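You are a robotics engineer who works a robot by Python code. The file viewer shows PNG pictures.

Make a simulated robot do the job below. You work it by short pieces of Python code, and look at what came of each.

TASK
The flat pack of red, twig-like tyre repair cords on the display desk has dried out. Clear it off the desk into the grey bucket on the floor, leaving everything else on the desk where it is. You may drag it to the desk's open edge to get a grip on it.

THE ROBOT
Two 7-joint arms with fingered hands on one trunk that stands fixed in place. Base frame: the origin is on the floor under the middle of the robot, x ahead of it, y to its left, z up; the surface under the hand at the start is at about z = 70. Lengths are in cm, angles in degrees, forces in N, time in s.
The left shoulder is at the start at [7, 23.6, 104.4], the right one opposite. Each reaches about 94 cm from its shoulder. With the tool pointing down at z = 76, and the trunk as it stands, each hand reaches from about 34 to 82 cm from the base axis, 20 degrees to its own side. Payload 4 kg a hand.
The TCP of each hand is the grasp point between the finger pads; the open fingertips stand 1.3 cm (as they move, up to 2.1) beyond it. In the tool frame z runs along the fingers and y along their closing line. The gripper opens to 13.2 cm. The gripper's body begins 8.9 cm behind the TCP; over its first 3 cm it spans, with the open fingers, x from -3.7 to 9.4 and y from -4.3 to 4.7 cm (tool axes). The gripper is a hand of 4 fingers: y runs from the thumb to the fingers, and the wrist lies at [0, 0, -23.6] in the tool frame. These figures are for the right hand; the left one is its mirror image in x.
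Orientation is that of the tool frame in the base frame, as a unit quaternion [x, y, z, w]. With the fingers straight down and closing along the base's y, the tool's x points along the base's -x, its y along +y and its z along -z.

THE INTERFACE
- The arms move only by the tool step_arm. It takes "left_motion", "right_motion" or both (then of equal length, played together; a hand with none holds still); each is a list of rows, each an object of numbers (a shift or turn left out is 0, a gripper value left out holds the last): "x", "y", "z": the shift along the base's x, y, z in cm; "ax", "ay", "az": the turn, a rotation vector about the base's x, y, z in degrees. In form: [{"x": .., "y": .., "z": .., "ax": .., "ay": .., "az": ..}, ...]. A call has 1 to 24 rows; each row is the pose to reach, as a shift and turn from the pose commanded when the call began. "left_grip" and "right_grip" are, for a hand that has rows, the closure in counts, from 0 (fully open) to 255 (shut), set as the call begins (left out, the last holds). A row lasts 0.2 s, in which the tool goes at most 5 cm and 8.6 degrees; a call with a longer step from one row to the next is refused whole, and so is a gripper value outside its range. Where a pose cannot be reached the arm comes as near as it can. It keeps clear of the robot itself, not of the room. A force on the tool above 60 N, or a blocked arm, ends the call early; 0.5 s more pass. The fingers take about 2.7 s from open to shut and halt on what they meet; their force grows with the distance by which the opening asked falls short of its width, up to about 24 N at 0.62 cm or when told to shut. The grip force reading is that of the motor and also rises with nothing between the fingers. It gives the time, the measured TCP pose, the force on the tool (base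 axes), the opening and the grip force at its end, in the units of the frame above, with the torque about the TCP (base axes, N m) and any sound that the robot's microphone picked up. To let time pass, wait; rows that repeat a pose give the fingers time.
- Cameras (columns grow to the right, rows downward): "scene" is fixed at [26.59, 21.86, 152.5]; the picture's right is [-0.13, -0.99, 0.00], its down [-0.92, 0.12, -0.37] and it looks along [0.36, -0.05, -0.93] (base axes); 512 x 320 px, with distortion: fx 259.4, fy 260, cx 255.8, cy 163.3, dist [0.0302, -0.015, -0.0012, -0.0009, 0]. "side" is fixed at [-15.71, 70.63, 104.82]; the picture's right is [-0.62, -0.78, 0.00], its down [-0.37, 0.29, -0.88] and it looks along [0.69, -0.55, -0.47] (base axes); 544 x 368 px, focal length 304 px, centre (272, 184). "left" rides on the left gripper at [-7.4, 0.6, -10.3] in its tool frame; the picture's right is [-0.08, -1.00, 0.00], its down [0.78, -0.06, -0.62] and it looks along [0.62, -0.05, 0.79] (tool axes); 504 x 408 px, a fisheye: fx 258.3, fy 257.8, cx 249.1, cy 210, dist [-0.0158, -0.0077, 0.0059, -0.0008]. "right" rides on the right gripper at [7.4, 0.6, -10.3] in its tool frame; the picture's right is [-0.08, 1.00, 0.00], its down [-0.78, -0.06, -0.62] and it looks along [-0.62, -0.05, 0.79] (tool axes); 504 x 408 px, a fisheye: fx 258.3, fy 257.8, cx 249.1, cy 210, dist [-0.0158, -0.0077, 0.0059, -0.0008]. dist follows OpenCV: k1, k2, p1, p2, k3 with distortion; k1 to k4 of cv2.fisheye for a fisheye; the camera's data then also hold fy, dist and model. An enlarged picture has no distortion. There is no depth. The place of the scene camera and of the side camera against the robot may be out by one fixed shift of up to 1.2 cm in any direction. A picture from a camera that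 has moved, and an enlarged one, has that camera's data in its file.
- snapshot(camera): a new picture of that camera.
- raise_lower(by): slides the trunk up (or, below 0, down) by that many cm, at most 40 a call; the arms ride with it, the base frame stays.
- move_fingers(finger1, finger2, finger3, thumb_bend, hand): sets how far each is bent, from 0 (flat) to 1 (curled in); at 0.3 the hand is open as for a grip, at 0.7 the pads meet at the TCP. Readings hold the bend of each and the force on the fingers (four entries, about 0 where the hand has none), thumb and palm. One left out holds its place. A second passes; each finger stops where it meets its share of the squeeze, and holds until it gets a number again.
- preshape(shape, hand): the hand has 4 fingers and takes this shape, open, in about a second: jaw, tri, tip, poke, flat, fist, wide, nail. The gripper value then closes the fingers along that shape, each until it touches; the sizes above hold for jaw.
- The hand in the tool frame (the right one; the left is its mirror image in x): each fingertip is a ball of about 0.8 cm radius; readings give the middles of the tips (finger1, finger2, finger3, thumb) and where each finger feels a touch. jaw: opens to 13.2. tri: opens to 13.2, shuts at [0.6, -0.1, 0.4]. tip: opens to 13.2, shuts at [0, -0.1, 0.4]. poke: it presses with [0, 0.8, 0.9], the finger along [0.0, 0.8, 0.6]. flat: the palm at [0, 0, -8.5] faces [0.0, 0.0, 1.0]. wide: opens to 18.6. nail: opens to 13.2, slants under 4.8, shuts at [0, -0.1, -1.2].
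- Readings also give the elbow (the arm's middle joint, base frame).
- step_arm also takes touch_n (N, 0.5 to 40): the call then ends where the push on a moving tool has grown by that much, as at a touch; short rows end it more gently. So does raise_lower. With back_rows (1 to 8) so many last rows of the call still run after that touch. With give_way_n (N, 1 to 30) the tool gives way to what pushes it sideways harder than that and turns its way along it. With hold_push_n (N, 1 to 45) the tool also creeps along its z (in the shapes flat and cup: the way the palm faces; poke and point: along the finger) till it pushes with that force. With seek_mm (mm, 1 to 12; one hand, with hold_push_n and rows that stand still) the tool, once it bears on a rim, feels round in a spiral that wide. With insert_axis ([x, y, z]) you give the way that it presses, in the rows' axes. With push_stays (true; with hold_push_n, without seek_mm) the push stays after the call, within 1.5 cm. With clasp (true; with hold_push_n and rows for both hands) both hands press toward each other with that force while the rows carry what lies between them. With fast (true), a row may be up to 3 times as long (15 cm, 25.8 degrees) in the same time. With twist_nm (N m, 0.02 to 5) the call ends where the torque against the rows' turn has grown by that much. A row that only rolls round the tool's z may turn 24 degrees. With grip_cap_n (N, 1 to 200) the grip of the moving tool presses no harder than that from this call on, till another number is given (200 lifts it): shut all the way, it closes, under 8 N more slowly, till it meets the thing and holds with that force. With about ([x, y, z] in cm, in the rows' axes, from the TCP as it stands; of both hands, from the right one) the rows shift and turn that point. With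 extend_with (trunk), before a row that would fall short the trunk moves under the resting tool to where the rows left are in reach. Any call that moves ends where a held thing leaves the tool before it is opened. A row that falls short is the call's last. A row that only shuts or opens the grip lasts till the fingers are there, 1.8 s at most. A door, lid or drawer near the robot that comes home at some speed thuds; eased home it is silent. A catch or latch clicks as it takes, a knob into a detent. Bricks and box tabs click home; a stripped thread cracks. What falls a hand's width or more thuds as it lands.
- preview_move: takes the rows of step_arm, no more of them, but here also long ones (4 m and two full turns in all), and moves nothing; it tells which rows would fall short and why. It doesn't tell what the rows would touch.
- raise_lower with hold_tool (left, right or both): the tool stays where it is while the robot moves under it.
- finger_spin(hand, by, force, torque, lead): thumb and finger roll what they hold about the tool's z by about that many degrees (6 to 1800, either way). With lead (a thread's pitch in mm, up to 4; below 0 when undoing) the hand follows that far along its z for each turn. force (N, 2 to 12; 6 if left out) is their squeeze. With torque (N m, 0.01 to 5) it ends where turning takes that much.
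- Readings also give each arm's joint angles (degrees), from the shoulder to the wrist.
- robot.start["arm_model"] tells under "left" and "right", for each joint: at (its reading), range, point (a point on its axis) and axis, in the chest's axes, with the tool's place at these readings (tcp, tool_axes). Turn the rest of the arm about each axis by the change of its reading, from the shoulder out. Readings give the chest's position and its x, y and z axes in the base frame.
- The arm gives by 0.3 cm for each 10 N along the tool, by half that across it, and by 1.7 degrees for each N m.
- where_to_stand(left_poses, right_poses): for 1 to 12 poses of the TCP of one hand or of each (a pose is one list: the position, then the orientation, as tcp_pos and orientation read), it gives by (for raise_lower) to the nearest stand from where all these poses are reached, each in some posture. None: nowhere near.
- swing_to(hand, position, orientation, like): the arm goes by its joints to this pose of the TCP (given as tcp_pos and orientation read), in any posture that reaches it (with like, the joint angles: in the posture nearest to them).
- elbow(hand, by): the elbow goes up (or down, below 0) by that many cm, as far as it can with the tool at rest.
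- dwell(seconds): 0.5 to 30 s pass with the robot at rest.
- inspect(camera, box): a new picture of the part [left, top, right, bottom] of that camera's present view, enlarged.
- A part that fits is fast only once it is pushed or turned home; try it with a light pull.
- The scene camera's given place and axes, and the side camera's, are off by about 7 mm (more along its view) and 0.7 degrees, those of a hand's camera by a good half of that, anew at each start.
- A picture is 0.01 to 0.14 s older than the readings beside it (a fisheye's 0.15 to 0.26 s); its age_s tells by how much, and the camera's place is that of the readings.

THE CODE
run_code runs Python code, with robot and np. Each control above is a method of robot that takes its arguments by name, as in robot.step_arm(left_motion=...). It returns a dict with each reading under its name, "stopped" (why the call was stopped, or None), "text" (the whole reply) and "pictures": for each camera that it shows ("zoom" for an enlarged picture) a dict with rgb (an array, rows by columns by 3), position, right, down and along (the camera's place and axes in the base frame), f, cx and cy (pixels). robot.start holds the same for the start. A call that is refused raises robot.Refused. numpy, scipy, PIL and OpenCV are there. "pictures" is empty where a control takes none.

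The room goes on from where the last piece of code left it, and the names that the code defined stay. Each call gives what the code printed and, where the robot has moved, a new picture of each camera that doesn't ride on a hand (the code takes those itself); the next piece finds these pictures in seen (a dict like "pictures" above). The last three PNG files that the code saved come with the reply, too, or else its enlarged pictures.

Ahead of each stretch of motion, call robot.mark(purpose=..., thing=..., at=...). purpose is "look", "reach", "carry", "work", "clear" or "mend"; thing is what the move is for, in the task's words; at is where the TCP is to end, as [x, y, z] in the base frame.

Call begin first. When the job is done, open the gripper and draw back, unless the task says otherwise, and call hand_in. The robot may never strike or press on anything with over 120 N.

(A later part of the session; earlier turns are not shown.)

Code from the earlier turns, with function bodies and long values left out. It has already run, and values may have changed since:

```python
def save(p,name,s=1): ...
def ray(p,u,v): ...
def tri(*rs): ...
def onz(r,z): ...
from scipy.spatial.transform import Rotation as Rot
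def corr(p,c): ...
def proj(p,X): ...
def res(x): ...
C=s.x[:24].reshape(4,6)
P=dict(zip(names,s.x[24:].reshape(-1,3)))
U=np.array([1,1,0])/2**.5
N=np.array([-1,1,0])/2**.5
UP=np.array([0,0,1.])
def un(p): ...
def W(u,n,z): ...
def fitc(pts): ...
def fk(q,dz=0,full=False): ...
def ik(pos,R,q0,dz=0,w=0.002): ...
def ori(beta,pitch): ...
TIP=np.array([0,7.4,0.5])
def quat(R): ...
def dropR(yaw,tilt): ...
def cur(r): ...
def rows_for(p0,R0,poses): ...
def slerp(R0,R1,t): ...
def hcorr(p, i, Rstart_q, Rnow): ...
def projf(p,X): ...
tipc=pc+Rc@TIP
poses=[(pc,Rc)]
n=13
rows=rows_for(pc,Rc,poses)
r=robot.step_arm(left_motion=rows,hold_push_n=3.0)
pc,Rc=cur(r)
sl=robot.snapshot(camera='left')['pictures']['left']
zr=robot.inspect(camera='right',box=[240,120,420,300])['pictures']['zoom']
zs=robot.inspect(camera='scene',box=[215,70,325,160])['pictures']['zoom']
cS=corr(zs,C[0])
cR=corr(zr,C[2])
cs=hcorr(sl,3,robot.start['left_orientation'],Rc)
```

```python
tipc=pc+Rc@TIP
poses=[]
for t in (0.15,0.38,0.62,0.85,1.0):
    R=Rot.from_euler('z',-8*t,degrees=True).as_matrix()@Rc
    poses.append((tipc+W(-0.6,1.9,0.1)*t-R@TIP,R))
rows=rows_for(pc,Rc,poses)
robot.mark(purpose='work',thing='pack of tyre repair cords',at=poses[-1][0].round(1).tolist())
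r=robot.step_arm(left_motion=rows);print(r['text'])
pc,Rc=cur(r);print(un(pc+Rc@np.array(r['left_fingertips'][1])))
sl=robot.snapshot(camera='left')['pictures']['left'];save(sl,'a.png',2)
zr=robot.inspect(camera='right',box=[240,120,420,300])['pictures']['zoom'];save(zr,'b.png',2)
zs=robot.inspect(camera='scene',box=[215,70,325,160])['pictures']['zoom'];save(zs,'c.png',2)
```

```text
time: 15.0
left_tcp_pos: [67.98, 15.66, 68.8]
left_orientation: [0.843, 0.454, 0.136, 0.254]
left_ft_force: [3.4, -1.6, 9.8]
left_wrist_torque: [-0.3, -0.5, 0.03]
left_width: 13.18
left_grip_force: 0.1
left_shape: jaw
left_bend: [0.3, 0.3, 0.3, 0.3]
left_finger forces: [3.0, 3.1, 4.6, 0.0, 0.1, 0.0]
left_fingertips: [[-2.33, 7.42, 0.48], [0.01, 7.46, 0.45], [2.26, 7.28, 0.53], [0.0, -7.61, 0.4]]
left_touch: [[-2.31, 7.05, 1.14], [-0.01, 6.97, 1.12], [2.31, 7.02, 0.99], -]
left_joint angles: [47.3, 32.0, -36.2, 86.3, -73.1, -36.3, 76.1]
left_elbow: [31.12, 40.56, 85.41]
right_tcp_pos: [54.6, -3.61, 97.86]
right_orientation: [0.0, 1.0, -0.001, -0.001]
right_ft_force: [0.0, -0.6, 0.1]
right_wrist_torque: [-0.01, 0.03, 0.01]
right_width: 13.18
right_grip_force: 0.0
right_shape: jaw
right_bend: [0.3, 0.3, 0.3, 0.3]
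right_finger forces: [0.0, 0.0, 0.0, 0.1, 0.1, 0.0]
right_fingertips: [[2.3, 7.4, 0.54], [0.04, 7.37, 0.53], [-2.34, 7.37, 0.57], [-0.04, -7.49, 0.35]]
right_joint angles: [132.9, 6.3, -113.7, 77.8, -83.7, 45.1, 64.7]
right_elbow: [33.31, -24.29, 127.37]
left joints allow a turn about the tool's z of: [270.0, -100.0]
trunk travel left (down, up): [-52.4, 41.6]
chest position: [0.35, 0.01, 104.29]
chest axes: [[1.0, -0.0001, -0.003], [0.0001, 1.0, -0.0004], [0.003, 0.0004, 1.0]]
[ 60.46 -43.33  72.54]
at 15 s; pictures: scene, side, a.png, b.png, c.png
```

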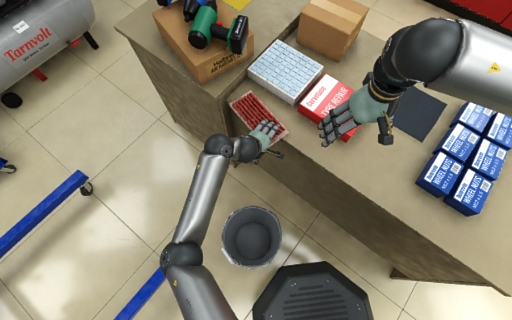

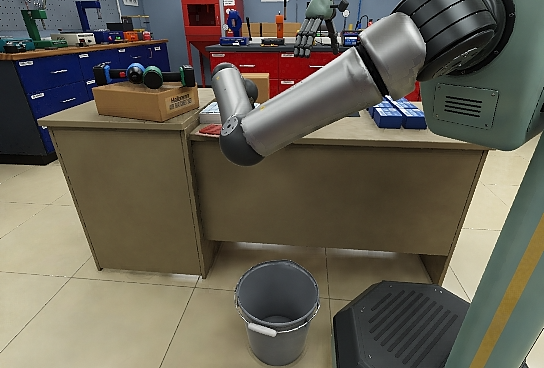

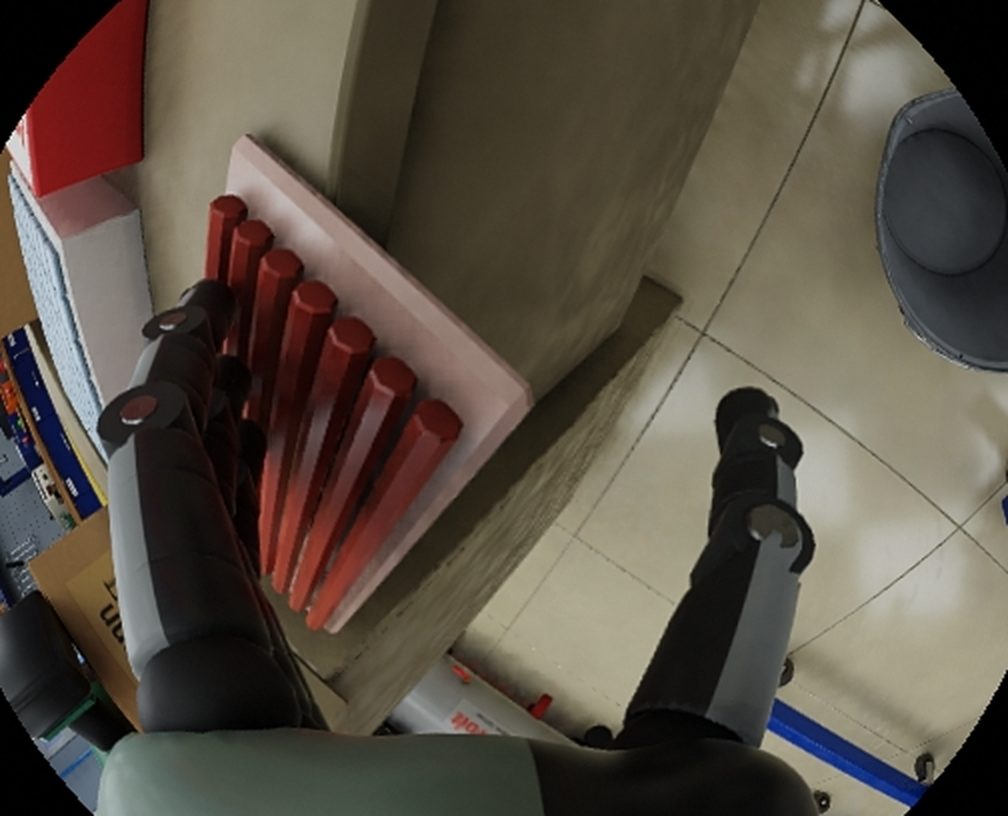

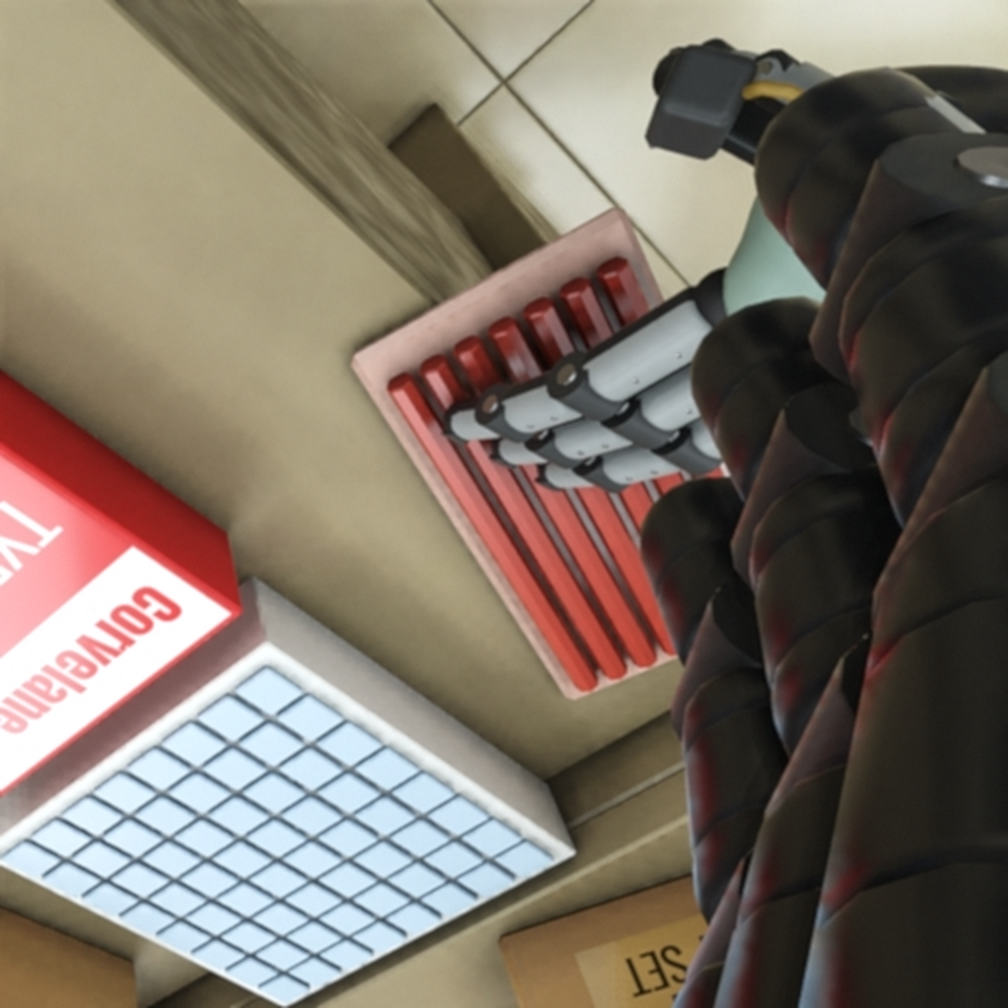

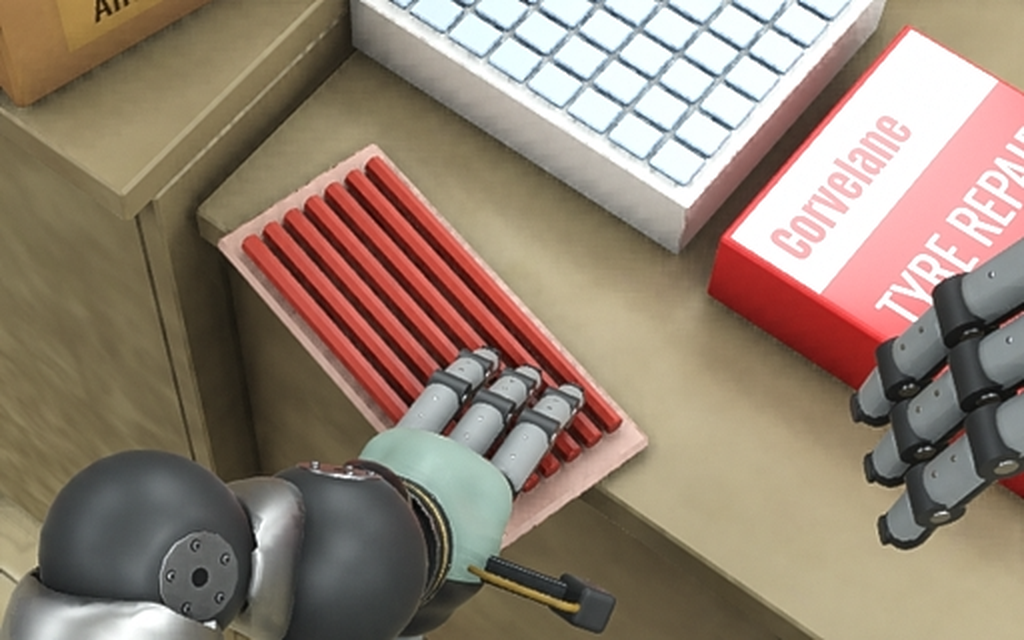

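```python
cS=corr(zs,C[0]);cR=corr(zr,C[2]);cs=hcorr(sl,3,robot.start['left_orientation'],Rc)
K={}
for k,uv in dict(NL=(217,243),FL=(377,144),FR=(649,442)).items(): K[k]=onz(ray(cS,uv[0]/2,uv[1]/2),70.6);print('scene',k,un(K[k]))
for k,uv in dict(NR=(618,208),FL=(571,699),FR=(352,358)).items(): q=onz(ray(cR,uv[0]/2,uv[1]/2),70.6);K.setdefault(k,q);print('right',k,un(q))
for k,uv,z in (('NR',(532,396),70.55),('FR',(246,135),70.55),('edge',(330,190),70.1),('edge',(352,30),70.1),('edgeB',(388,245),67.8)): print('left',k,un(onz(ray(cs,uv[0]/2,uv[1]/2),z)))
com=np.mean(list(K.values()),0);print('com',un(com))
a=(K['FL']+K['NL']-K['FR']-K['NR']);a/=np.linalg.norm(a);b=np.cross(a,UP);print(un(a),un(b),np.degrees(np.arctan2(-a@N,a@U)))
g=K['NR']+6.5*a+2.9*b;print('grip',un(g))
Rp=ori(25,0);pg=g-0.8*Rp[:,2];pg[2]=70.95;print('tcp',pg,un(pg))
for k in K: print(k,Rp.T@(K[k]-pg))
print('com',Rp.T@(com-pg))
for nm,v in dict(cam=(-9.4,0,-8.9),thumbmid=(0,-3.5,1.3),f1=(-2.3,1.6,.8),f3=(2.3,1.6,.8),wrist=(0,0,-23.6)).items(): print(nm,un(pg+Rp@np.array(v)))
```

```text
scene NL [ 78.57 -40.32  70.6 ]
scene FL [ 75.97 -50.41  70.6 ]
scene FR [ 53.97 -44.77  70.6 ]
right NR [ 56.36 -35.12  70.6 ]
right FL [ 76.19 -50.29  70.6 ]
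right FR [ 54.03 -44.86  70.6 ]
left NR [ 57.04 -35.59  70.55]
left FR [ 54.63 -45.27  70.55]
left edge [ 55.38 -42.08  70.1 ]
left edge [ 51.53 -42.15  70.1 ]
left edgeB [ 57.52 -41.99  67.8 ]
com [ 66.22 -42.65  70.6 ]
[ 0.97 -0.24  0.  ] [-0.24 -0.97  0.  ] 13.782265918665322
grip [ 61.99 -39.48  70.6 ]
tcp [71.   16.19 70.95] [ 61.65 -38.76  70.95]
NL [14.68 -0.35  8.57]
FL [ 8.05 -0.35 16.61]
FR [-9.5  -0.35  2.21]
NR [-3.25 -0.35 -5.53]
com [ 2.5  -0.35  5.46]
cam [ 49.37 -34.66  70.95]
thumbmid [ 62.2  -39.93  67.45]
f1 [ 59.9  -40.45  72.55]
f3 [ 64.07 -38.51  72.55]
wrist [ 51.67 -17.37  70.95]
at 15 s; pictures: none, as the robot has not moved
```

```python
g=K['NR']+6.5*a+2.8*b;pg=g-0.8*Rp[:,2];pg[2]=71.0
Rb=np.c_[a,b,UP]
def dbox(pt,c,Rm,h):
    d=np.abs(Rm.T@(pt-c))-h;return np.linalg.norm(np.maximum(d,0))+min(d.max(),0)
packc=com.copy();packc[2]=70.9
def caps(p0,p1,n=8): return [np.array(p0)+(np.array(p1)-np.array(p0))*t for t in np.linspace(0,1,n)]
fing=[q for x in(-2.3,0,2.3) for q in caps((x,7.4,.5),(x,3,-9))]
thumb=caps((0,-7.6,.4),(0,-3,-9))
palm=[np.array((x,y,-9.3)) for x in(-3,0,3) for y in(-3,0,3)]
cam=[np.array((x,y,z)) for x in(-8.6,-5) for y in(-.4,1.6) for z in(-9.7,-12)]
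def clear(p,R):
    o=[]
    for S in(fing,thumb,palm,cam):
        Q=[p+R@q for q in S]
        o.append((round(min(dbox(q,packc,Rb,np.array([11.35,5.05,.8])) for q in Q)-.8,1),round(min(dbox(q,W(40,-71.4,68.95),np.c_[U,N,UP],np.array([41,30,1.15])) for q in Q)-.8,1)))
    return [(float(x),float(y)) for x,y in o]
poses=[];n=11
for i in range(1,n+1):
    s_=(i-1)/(n-1);t=0.6*s_+0.4*(1-np.cos(np.pi*s_))/2
    lift=0.9*(1-t)+1.0*np.sin(np.pi*t)*(1-t)
    poses.append((pc+(pg-pc)*t+lift*UP,slerp(Rc,Rp,t)))
for p,R in poses: print(un(p+R@TIP),clear(p,R))
rows=rows_for(pc,Rc,poses)
print(robot.preview_move(left_motion=rows)['text'])
```

```text
[ 60.44 -43.31  73.37] [(0.9, 2.5), (4.0, 9.8), (5.6, 10.2), (6.4, 10.0)]
[ 60.63 -43.15  74.09] [(1.6, 3.2), (3.9, 9.5), (5.6, 10.6), (6.4, 10.2)]
[ 60.84 -42.91  74.93] [(2.4, 4.0), (3.8, 9.0), (5.6, 10.9), (6.4, 10.3)]
[ 61.07 -42.58  75.77] [(3.2, 4.8), (3.6, 8.4), (5.5, 11.1), (6.2, 10.2)]
[ 61.28 -42.14  76.53] [(4.0, 5.6), (3.4, 7.7), (5.2, 11.0), (5.9, 9.9)]
[ 61.47 -41.63  77.13] [(4.6, 6.2), (3.3, 6.9), (4.7, 10.7), (5.4, 9.5)]
[ 61.62 -41.06  77.57] [(4.6, 6.6), (3.3, 6.2), (4.2, 10.4), (4.9, 9.0)]
[ 61.73 -40.49  77.88] [(4.1, 6.8), (3.3, 5.6), (3.8, 10.1), (4.5, 8.4)]
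[ 61.81 -39.95  78.1 ] [(3.6, 7.0), (3.4, 5.1), (3.4, 9.7), (4.2, 7.9)]
[ 61.86 -39.48  78.27] [(3.2, 7.1), (3.5, 4.6), (3.2, 9.4), (4.0, 7.5)]
[ 61.88 -39.11  78.4 ] [(2.9, 7.2), (3.5, 4.2), (3.0, 9.1), (3.7, 7.1)]
every row is in reach
left fingertips at the last pose, as now bent (base frame): [[70.7, 14.0, 77.6], [71.5, 16.1, 77.6], [72.4, 18.2, 77.5], [71.1, 16.4, 62.6]]
at 15 s; pictures: scene, side
```

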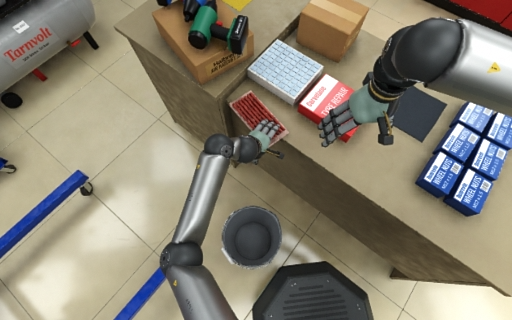

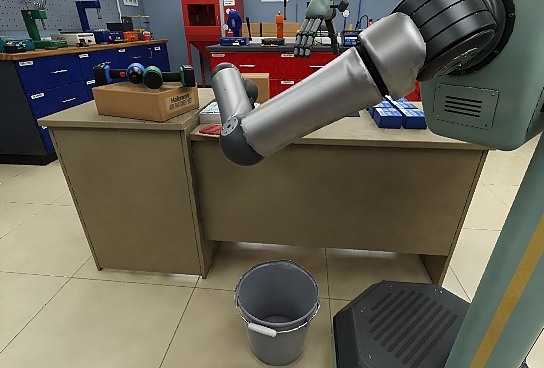

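```python
import re,json
def tips_of(txt): return np.array(json.loads(re.search(r'left fingertips at the last pose.*?: (\[\[.*\]\])',txt).group(1)))
Rcmd=ori(11,58)
T=tips_of(robot.preview_move(left_motion=[dict(x=0)])['text'])
ft=np.array(r['left_fingertips'])
est=T-ft@Rcmd.T;print(est,pc);pcmd=est.mean(0)
poses2=[(pcmd+0.7*UP,Rcmd)]+poses
rows=rows_for(pcmd,Rcmd,poses2)
T=tips_of(robot.preview_move(left_motion=rows)['text']);print(T-ft@Rp.T,pg)
assert np.abs(T-ft@Rp.T-pg).max()<0.25
robot.mark(purpose='reach',thing='pack of tyre repair cords',at=pg.round(1).tolist())
r=robot.step_arm(left_motion=rows);print(r['text'])
pc,Rc=cur(r);print(un(pc))
sl=robot.snapshot(camera='left')['pictures']['left'];save(sl,'a.png',2)
zr=robot.inspect(camera='right',box=[240,90,420,270])['pictures']['zoom'];save(zr,'b.png',2)
zs=robot.inspect(camera='scene',box=[205,80,315,170])['pictures']['zoom'];save(zs,'c.png',2)
```

```text
[[67.98 15.89 67.98]
 [67.95 15.86 67.93]
 [67.99 15.84 67.99]
 [67.97 15.81 68.07]] [67.98 15.66 68.8 ]
[[70.95 16.25 71.08]
 [70.97 16.24 71.04]
 [71.03 16.26 71.12]
 [70.92 16.24 71.11]] [70.94 16.27 71.  ]
time: 17.9
left_tcp_pos: [70.94, 16.16, 70.95]
left_orientation: [0.579, 0.407, 0.405, 0.58]
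left_ft_force: [0.7, 0.3, 0.4]
left_wrist_torque: [0.0, -0.01, -0.01]
left_width: 13.16
left_grip_force: 0.1
left_shape: jaw
left_bend: [0.3, 0.3, 0.3, 0.3]
left_finger forces: [0.0, 0.1, 0.0, 0.1, 0.1, 0.1]
left_fingertips: [[-2.33, 7.42, 0.48], [0.01, 7.46, 0.45], [2.35, 7.28, 0.52], [0.0, -7.61, 0.4]]
left_joint angles: [13.7, 31.8, -36.1, 92.8, 12.1, -3.1, 33.8]
left_elbow: [17.04, 40.2, 75.52]
right_tcp_pos: [54.63, -3.55, 97.84]
right_orientation: [0.0, 1.0, -0.001, -0.001]
right_ft_force: [-0.3, 0.4, 0.5]
right_wrist_torque: [0.05, -0.02, -0.04]
right_width: 13.18
right_grip_force: 0.0
right_shape: jaw
right_bend: [0.3, 0.3, 0.3, 0.3]
right_finger forces: [0.0, 0.1, 0.0, 0.0, 0.1, 0.0]
right_fingertips: [[2.3, 7.4, 0.54], [0.04, 7.37, 0.53], [-2.34, 7.37, 0.57], [-0.04, -7.49, 0.35]]
right_joint angles: [132.9, 6.3, -113.7, 77.8, -83.7, 45.1, 64.7]
right_elbow: [33.31, -24.29, 127.37]
left joints allow a turn about the tool's z of: [240.0, -170.0]
trunk travel left (down, up): [-52.4, 41.6]
chest position: [0.33, 0.07, 104.33]
chest axes: [[1.0, 0.0, -0.0033], [-0.0001, 1.0, -0.0009], [0.0033, 0.0009, 1.0]]
[ 61.59 -38.74  70.95]
at 18 s; pictures: scene, side, a.png, b.png, c.png
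```

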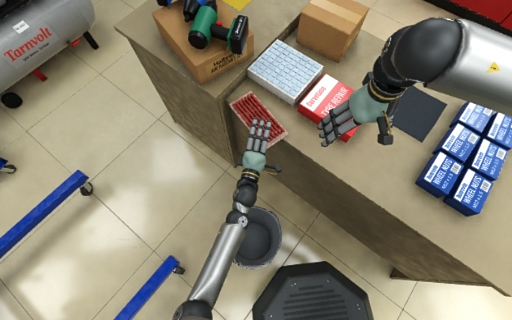

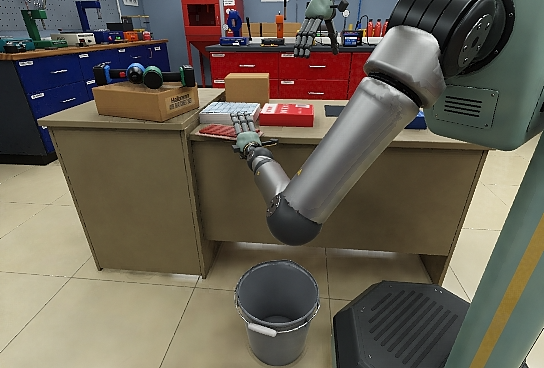

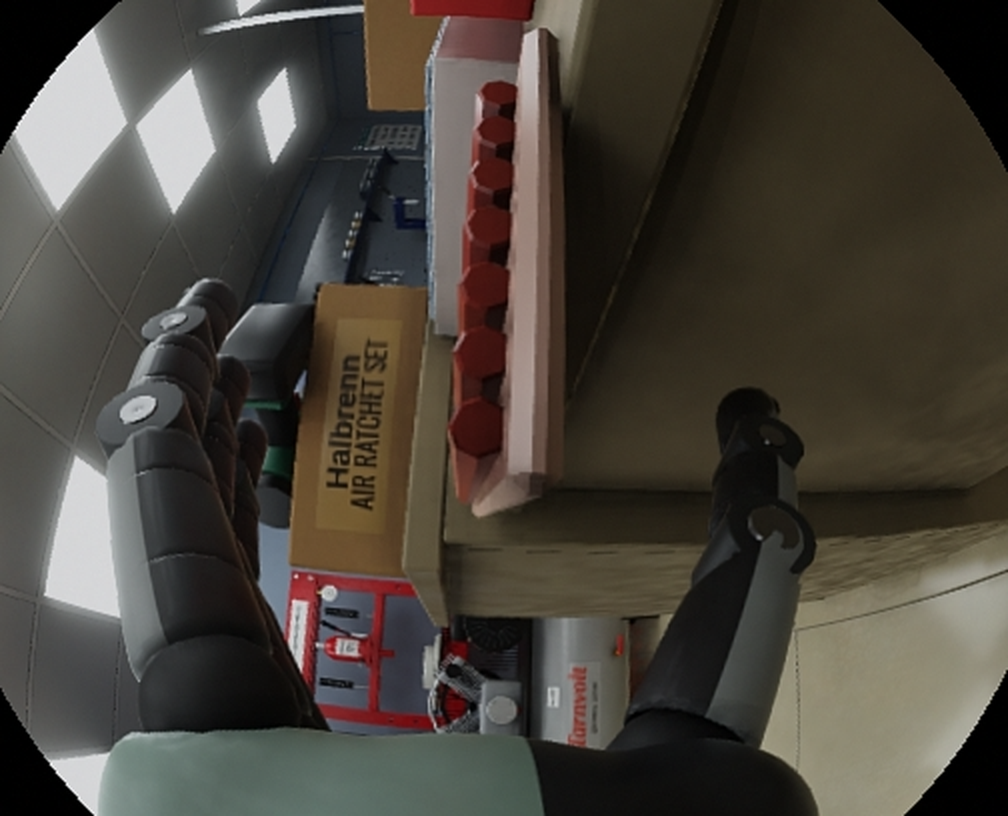

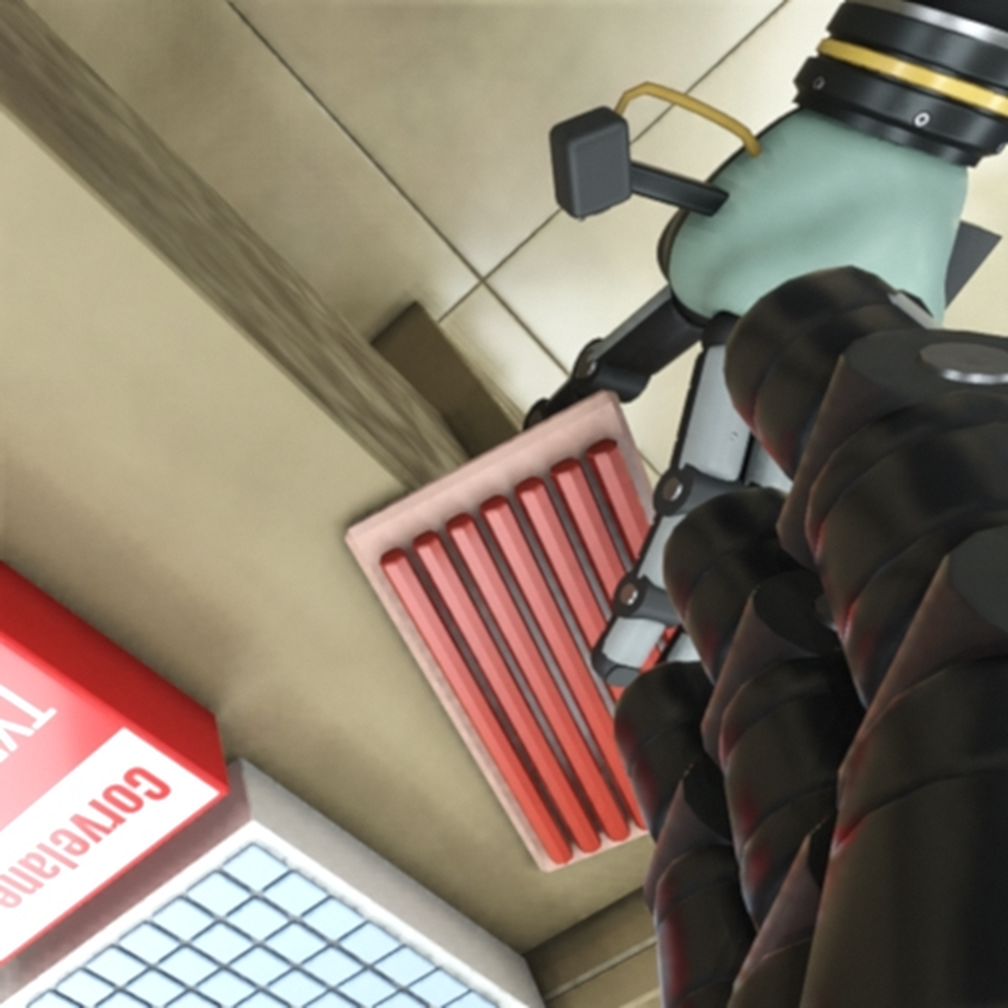

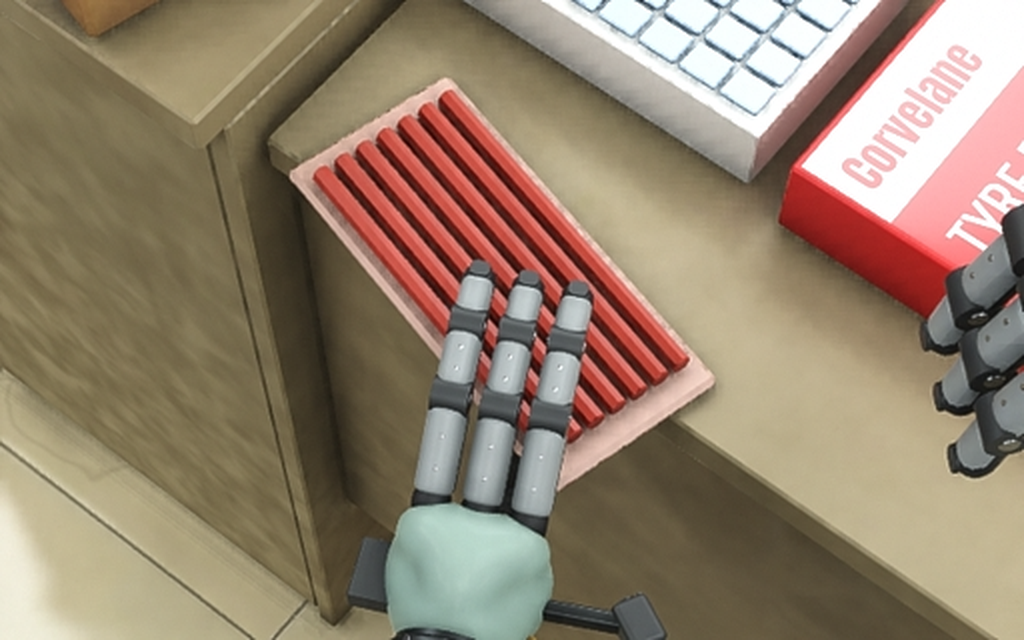

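```python
cS=corr(zs,C[0]);cR=corr(zr,C[2]);cs=hcorr(sl,3,robot.start['left_orientation'],Rc)
ft=np.array(r['left_fingertips']);tw=pc+ft@Rc.T
print('pred scene',[proj(cS,q)*2 for q in tw]);print('pred right',[proj(cR,q)*2 for q in tw]);print('pred left',[projf(cs,q)*2 for q in tw],[projf(sl,q)*2 for q in tw])
for uv in((480,274),(528,284),(576,295)): print('tip by scene',un(onz(ray(cS,uv[0]/2,uv[1]/2),78.4)))
print([un(q) for q in tw])
for uv in((570,398),(640,225),(715,10)): print('lower edge',un(onz(ray(cs,uv[0]/2,uv[1]/2),67.8)))
print('NR',un(tri(ray(cs,525/2,474/2),ray(cR,611/2,391/2))[0]), 'FR',un(tri(ray(cs,542/2,28/2),ray(cR,347/2,535/2))[0]))
```

```text
pred scene [array([579.4 , 290.15]), array([529.7 , 280.17]), array([480.75, 270.96]), array([525.09, 430.52])]
pred right [array([605.84, 669.73]), array([668.53, 684.65]), array([725.03, 697.48]), array([515.81, 474.55])]
pred left [array([211.35, 295.52]), array([225.89, 371.78]), array([248.83, 435.07]), array([755.46, 405.88])] [array([212.25, 299.27]), array([227.27, 376.1 ]), array([250.66, 439.63]), array([761.39, 410.11])]
tip by scene [ 63.81 -37.97  78.4 ]
tip by scene [ 61.74 -38.92  78.4 ]
tip by scene [ 59.66 -39.83  78.4 ]
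[array([ 59.7 , -40.15,  78.38]), array([ 61.81, -39.13,  78.41]), array([ 63.96, -38.21,  78.22]), array([ 61.74, -39.1 ,  63.34])]
lower edge [ 66.92 -41.88  67.8 ]
lower edge [ 58.08 -41.68  67.8 ]
lower edge [ 52.43 -41.7   67.8 ]
NR [ 56.36 -34.54  70.78] FR [ 54.24 -44.23  70.49]
at 18 s; pictures: none, as the robot has not moved
```

```python
robot.mark(purpose='reach',thing='pack of tyre repair cords',at=pg.round(1).tolist())
r=robot.step_arm(left_motion=[dict(x=0)]*4,left_grip=255);print(r['text'])
pc,Rc=cur(r)
sl=robot.snapshot(camera='left')['pictures']['left'];save(sl,'a.png',2)
zr=robot.inspect(camera='right',box=[240,90,420,270])['pictures']['zoom'];save(zr,'b.png',2)
zs=robot.inspect(camera='scene',box=[205,80,315,170])['pictures']['zoom'];save(zs,'c.png',2)
```

```text
time: 23.4
left_tcp_pos: [71.04, 16.12, 71.05]
left_orientation: [0.578, 0.406, 0.406, 0.579]
left_ft_force: [2.2, -0.4, 2.6]
left_mean force: [-0.11, -0.04, 0.33]
left_wrist_torque: [-0.03, -0.09, -0.01]
left_width: 1.25
left_grip_force: 23.3
left_shape: jaw
left_bend: [0.68, 0.68, 0.68, 0.64]
left_finger forces: [9.1, 7.2, 8.6, 0.1, 22.5, 0.1]
left_fingertips: [[-2.33, 1.2, 0.48], [-0.07, 1.16, 0.48], [2.29, 1.12, 0.57], [-0.06, -1.75, 0.32]]
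left_touch: [[-2.3, 0.59, 0.55], [0.01, 0.59, 0.44], [2.3, 0.58, 0.54], [0.0, -1.11, 0.33]]
left_joint angles: [13.7, 31.7, -36.1, 92.8, 12.3, -3.1, 33.5]
left_elbow: [16.7, 39.95, 75.14]
right_tcp_pos: [54.63, -3.56, 97.83]
right_orientation: [0.0, 1.0, -0.001, -0.001]
right_ft_force: [0.0, -0.1, -0.6]
right_mean force: [-0.03, 0.02, -0.07]
right_wrist_torque: [-0.02, 0.0, 0.02]
right_width: 13.18
right_grip_force: 0.1
right_shape: jaw
right_bend: [0.3, 0.3, 0.3, 0.3]
right_finger forces: [0.0, 0.0, 0.0, 0.0, 0.0, 0.1]
right_fingertips: [[2.3, 7.4, 0.54], [0.04, 7.37, 0.53], [-2.34, 7.37, 0.57], [-0.04, -7.49, 0.35]]
right_joint angles: [132.9, 6.3, -113.7, 77.8, -83.7, 45.1, 64.7]
right_elbow: [33.31, -24.29, 127.37]
left joints allow a turn about the tool's z of: [240.0, -170.0]
trunk travel left (down, up): [-52.4, 41.6]
chest position: [0.32, 0.07, 104.34]
chest axes: [[1.0, -0.0001, -0.0032], [0.0001, 1.0, -0.0008], [0.0032, 0.0008, 1.0]]
at 23 s; pictures: scene, side, a.png, b.png, c.png
```

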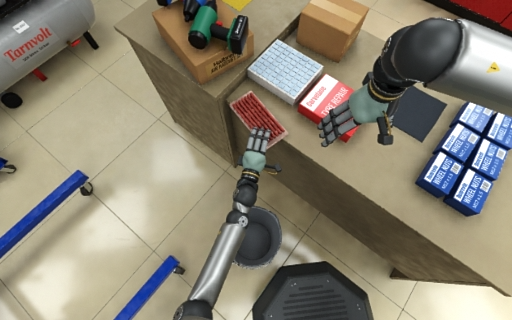

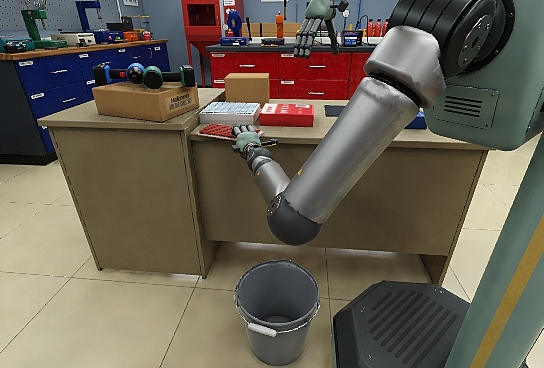

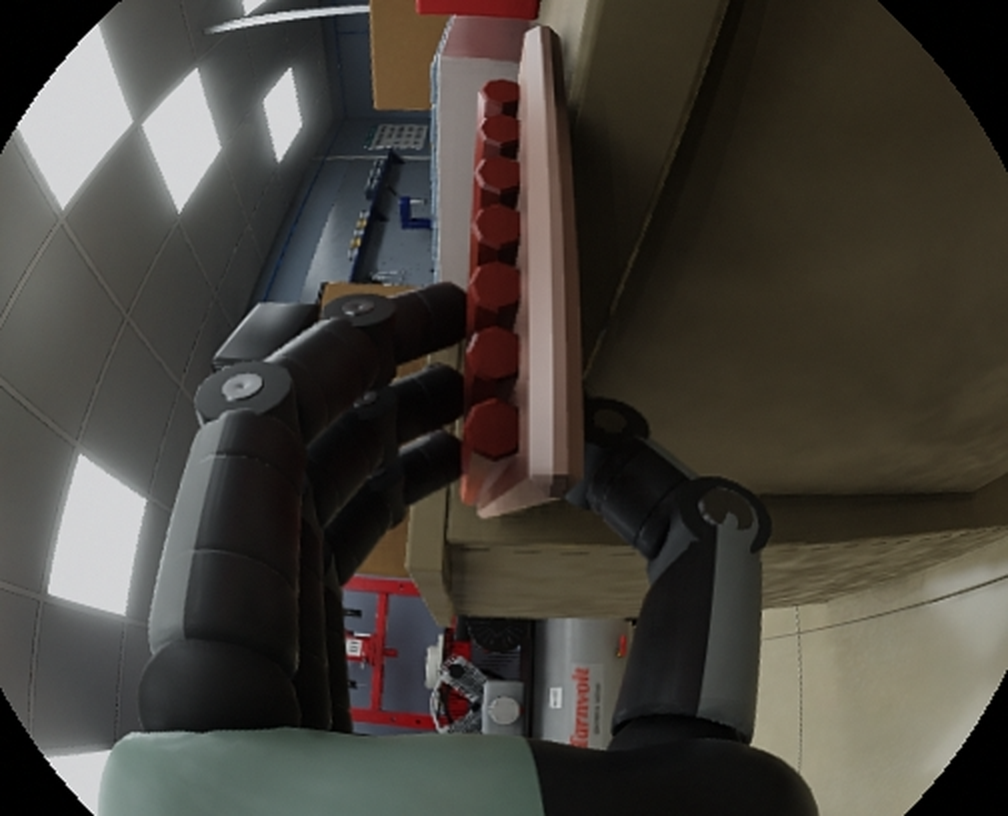

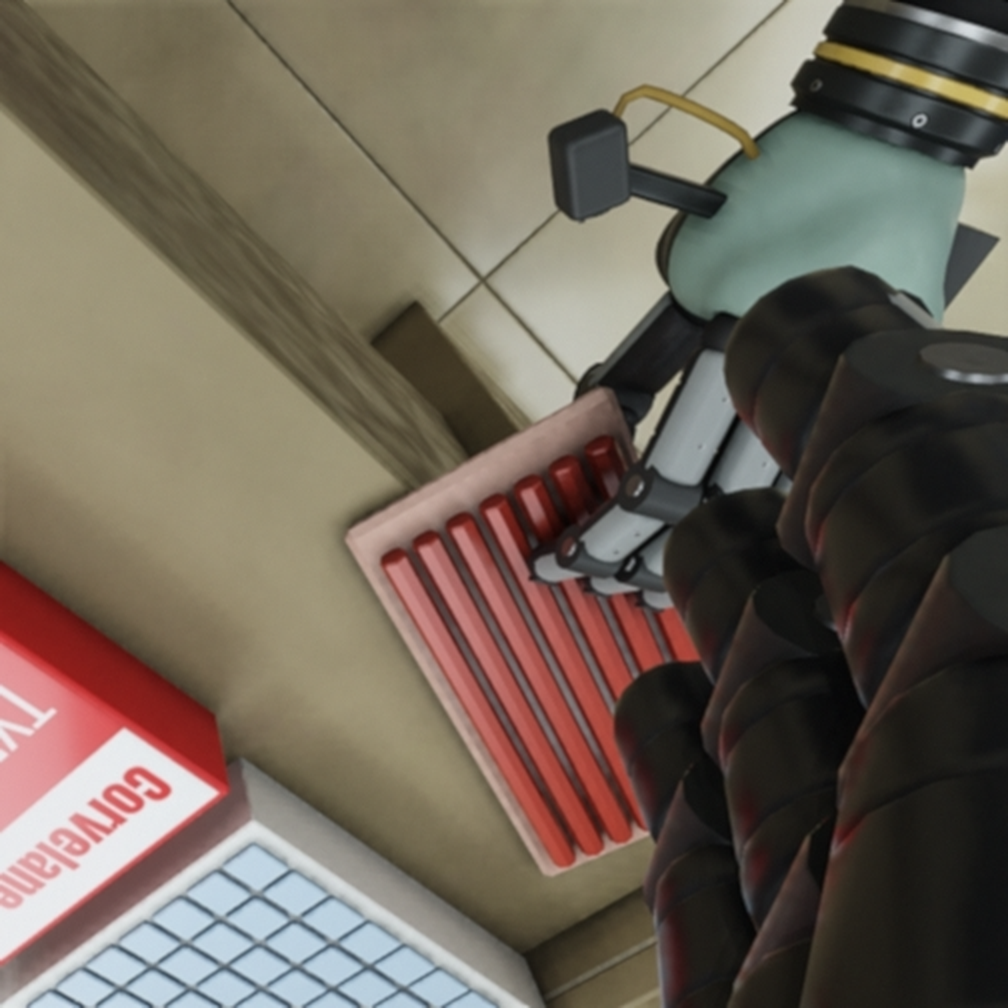

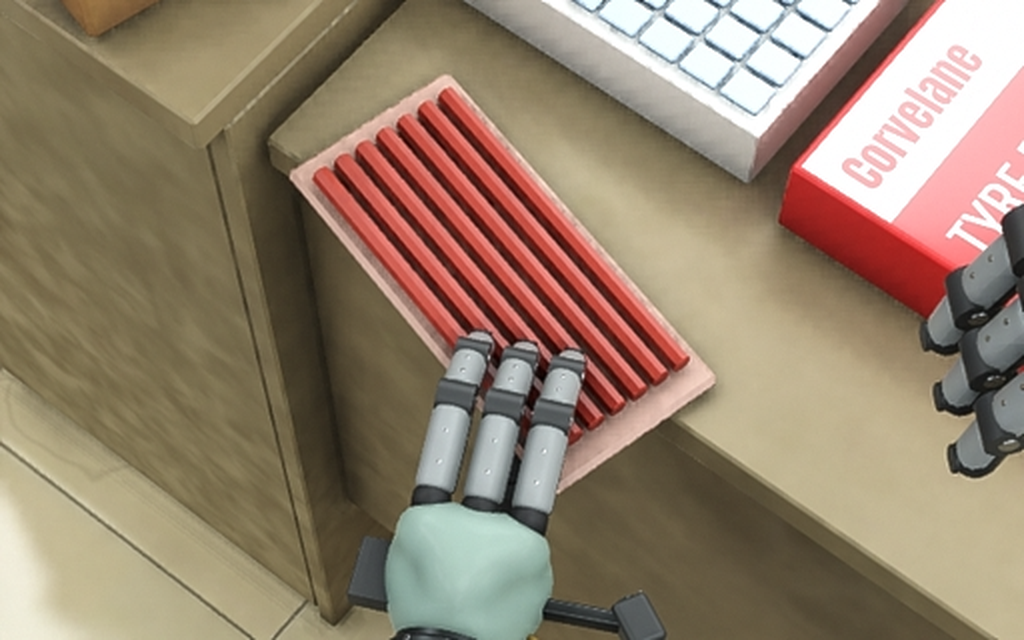

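```python
cS=corr(zs,C[0]);cR=corr(zr,C[2])
print('bracket',Rc.T@(tri(ray(cS,363/2,540/2),ray(cR,960/2,224/2))[0]-pc),Rc.T@(tri(ray(cS,349/2,598/2),ray(cR,1000/2,236/2))[0]-pc))
PK=[]
for k in K:
    q=Rc.T@(K[k]-pc)
    for y in(-1.2,1.2): PK.append([q[0],y,q[2]])
PK=np.array(PK);print(PK[::2])
order=[0,2,4,6,0]
edge=np.array([PK[order[i]+s]+(PK[order[i+1]+s]-PK[order[i]+s])*t for s in(0,1) for i in range(4) for t in np.linspace(0,1,8)])
HB=np.array([(x,y,z) for x in(-4,4) for y in(-4.7,4.7) for z in(-4,-8.9,-12,-14)]+[(x,y,z) for x in(6.5,-9.6) for y in(-2.5,2.5) for z in(-9,-12,-15)]+[(x,y,z) for x in(-3.2,3.2) for y in(-8.5,8.3) for z in(-3,1.3)]+[(x,y,z) for x in(-5,5) for y in(-3,3) for z in(-18,-24)],float)
BC=np.array([41.27,23.52,0])
def bclear(Q):
    rr=np.linalg.norm((Q-BC)[:,:2],axis=1);z=Q[:,2]
    rin=10.2+(13.0-10.2)*np.clip(z,0,26)/26
    d=np.where(z<26,rin-rr,np.hypot(np.maximum(np.maximum(13-rr,rr-15),0),z-26))
    return d.min()
best=[]
for tilt in range(10,46,3):
    R=dropR(70,tilt);h=np.array([np.sin(np.radians(70)),-np.cos(np.radians(70)),0])
    zt=1.3-(edge@R.T)[:,2].min()
    o=max(((min(bclear(BC+zt*UP+s*h+edge@R.T),bclear(BC+zt*UP+s*h+HB@R.T)),s) for s in np.arange(-4,4,.25)))
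    p=BC+zt*UP+o[1]*h
    print(tilt,round(zt,1),o[1],round(bclear(p+edge@R.T),1),round(bclear(p+HB@R.T),1),ik(p,R,np.array([2,0,15,40,-15,-15,60.]))[0].round(0))
```

```text
bracket [  4.52   1.23 -12.93] [  5.28   0.66 -14.22]
[[14.71 -1.2   8.53]
 [ 8.07 -1.2  16.56]
 [-9.45 -1.2   2.12]
 [-3.19 -1.2  -5.6 ]]
10 19.0 2.25 0.2 2.0 [ 15.  -2.   9.  26.  -1. -31.  62.]
13 19.3 2.0 0.5 2.1 [ 11.  -2.  11.  32.  -3. -31.  61.]
16 19.4 1.75 0.9 2.3 [  8.  -2.  12.  36.  -6. -29.  61.]
19 19.6 1.5 1.2 2.5 [  6.  -2.  13.  38.  -8. -27.  61.]
22 19.7 1.25 1.6 2.6 [  4.  -2.  14.  39. -11. -24.  62.]
25 19.7 1.0 2.0 2.7 [  3.  -1.  15.  39. -13. -20.  62.]
28 19.7 0.75 2.4 2.4 [  2.  -1.  16.  38. -16. -16.  61.]
31 19.7 1.25 2.1 2.3 [  3.   0.  16.  34. -17. -11.  61.]
34 19.5 1.5 2.1 2.1 [  5.   1.  16.  30. -19.  -6.  60.]
37 19.4 2.25 1.6 1.6 [  9.   3.  14.  19. -21.   3.  61.]
40 19.2 3.0 1.1 1.2 [ 15.   7. -35.  10.  -2.  20. 108.]
43 18.9 3.25 1.1 0.9 [ 14.   6. -36.  10.  -0.  23. 109.]
at 23 s; pictures: none, as the robot has not moved
```

```python
Rdrop=dropR(70,27);hd=np.array([np.sin(np.radians(70)),-np.cos(np.radians(70)),0])
pdrop=BC+19.7*UP+0.8*hd
back=-Rp[:,2]
poses=[(pg+up*UP+bk*back,Rp) for up,bk in((0.4,0),(1.1,0.1),(1.9,0.5),(2.6,1.2),(3.0,2.0))]
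robot.mark(purpose='carry',thing='pack of tyre repair cords',at=pdrop.round(1).tolist())
r=robot.step_arm(left_motion=rows_for(pg,Rp,poses));print(r['text'])
pcmd,Rcmd=poses[-1]
pc,Rc=cur(r)
sl=robot.snapshot(camera='left')['pictures']['left'];save(sl,'a.png',2)
zs=robot.inspect(camera='scene',box=[205,80,315,170])['pictures']['zoom'];save(zs,'b.png',2)
zb=robot.inspect(camera='side',box=[180,100,290,170])['pictures']['zoom'];save(zb,'c.png',2)
```

```text
time: 24.8
left_tcp_pos: [69.02, 16.87, 74.07]
left_orientation: [0.579, 0.407, 0.405, 0.578]
left_ft_force: [-0.1, 0.3, -2.2]
left_wrist_torque: [-0.02, 0.12, 0.02]
left_width: 1.33
left_grip_force: 24.6
left_shape: jaw
left_bend: [0.67, 0.68, 0.68, 0.64]
left_finger forces: [9.3, 6.9, 8.3, 0.1, 26.3, 0.0]
left_fingertips: [[-2.29, 1.17, 0.67], [-0.07, 1.16, 0.48], [2.29, 1.12, 0.57], [-0.06, -1.75, 0.32]]
left_touch: [[-2.37, 0.71, 0.5], [0.0, 0.58, 0.53], [2.28, 0.62, 0.46], [0.04, -1.19, 0.34]]
left_joint angles: [11.2, 35.4, -34.2, 101.0, 11.7, -8.0, 34.5]
left_elbow: [15.09, 42.23, 76.09]
right_tcp_pos: [54.64, -3.55, 97.84]
right_orientation: [0.0, 1.0, -0.001, -0.001]
right_ft_force: [0.1, -0.4, -0.2]
right_wrist_torque: [-0.03, 0.01, 0.01]
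right_width: 13.18
right_grip_force: 0.0
right_shape: jaw
right_bend: [0.3, 0.3, 0.3, 0.3]
right_finger forces: [0.0, 0.0, 0.0, 0.0, 0.0, 0.1]
right_fingertips: [[2.3, 7.4, 0.54], [0.04, 7.37, 0.53], [-2.34, 7.37, 0.57], [-0.04, -7.49, 0.35]]
right_joint angles: [132.9, 6.3, -113.7, 77.8, -83.7, 45.1, 64.7]
right_elbow: [33.31, -24.29, 127.37]
left joints allow a turn about the tool's z of: [230.0, -170.0]
trunk travel left (down, up): [-52.4, 41.6]
chest position: [0.33, 0.09, 104.33]
chest axes: [[1.0, 0.0, -0.0034], [0.0, 1.0, -0.001], [0.0034, 0.001, 1.0]]
at 25 s; pictures: scene, side, a.png, b.png, c.png
```

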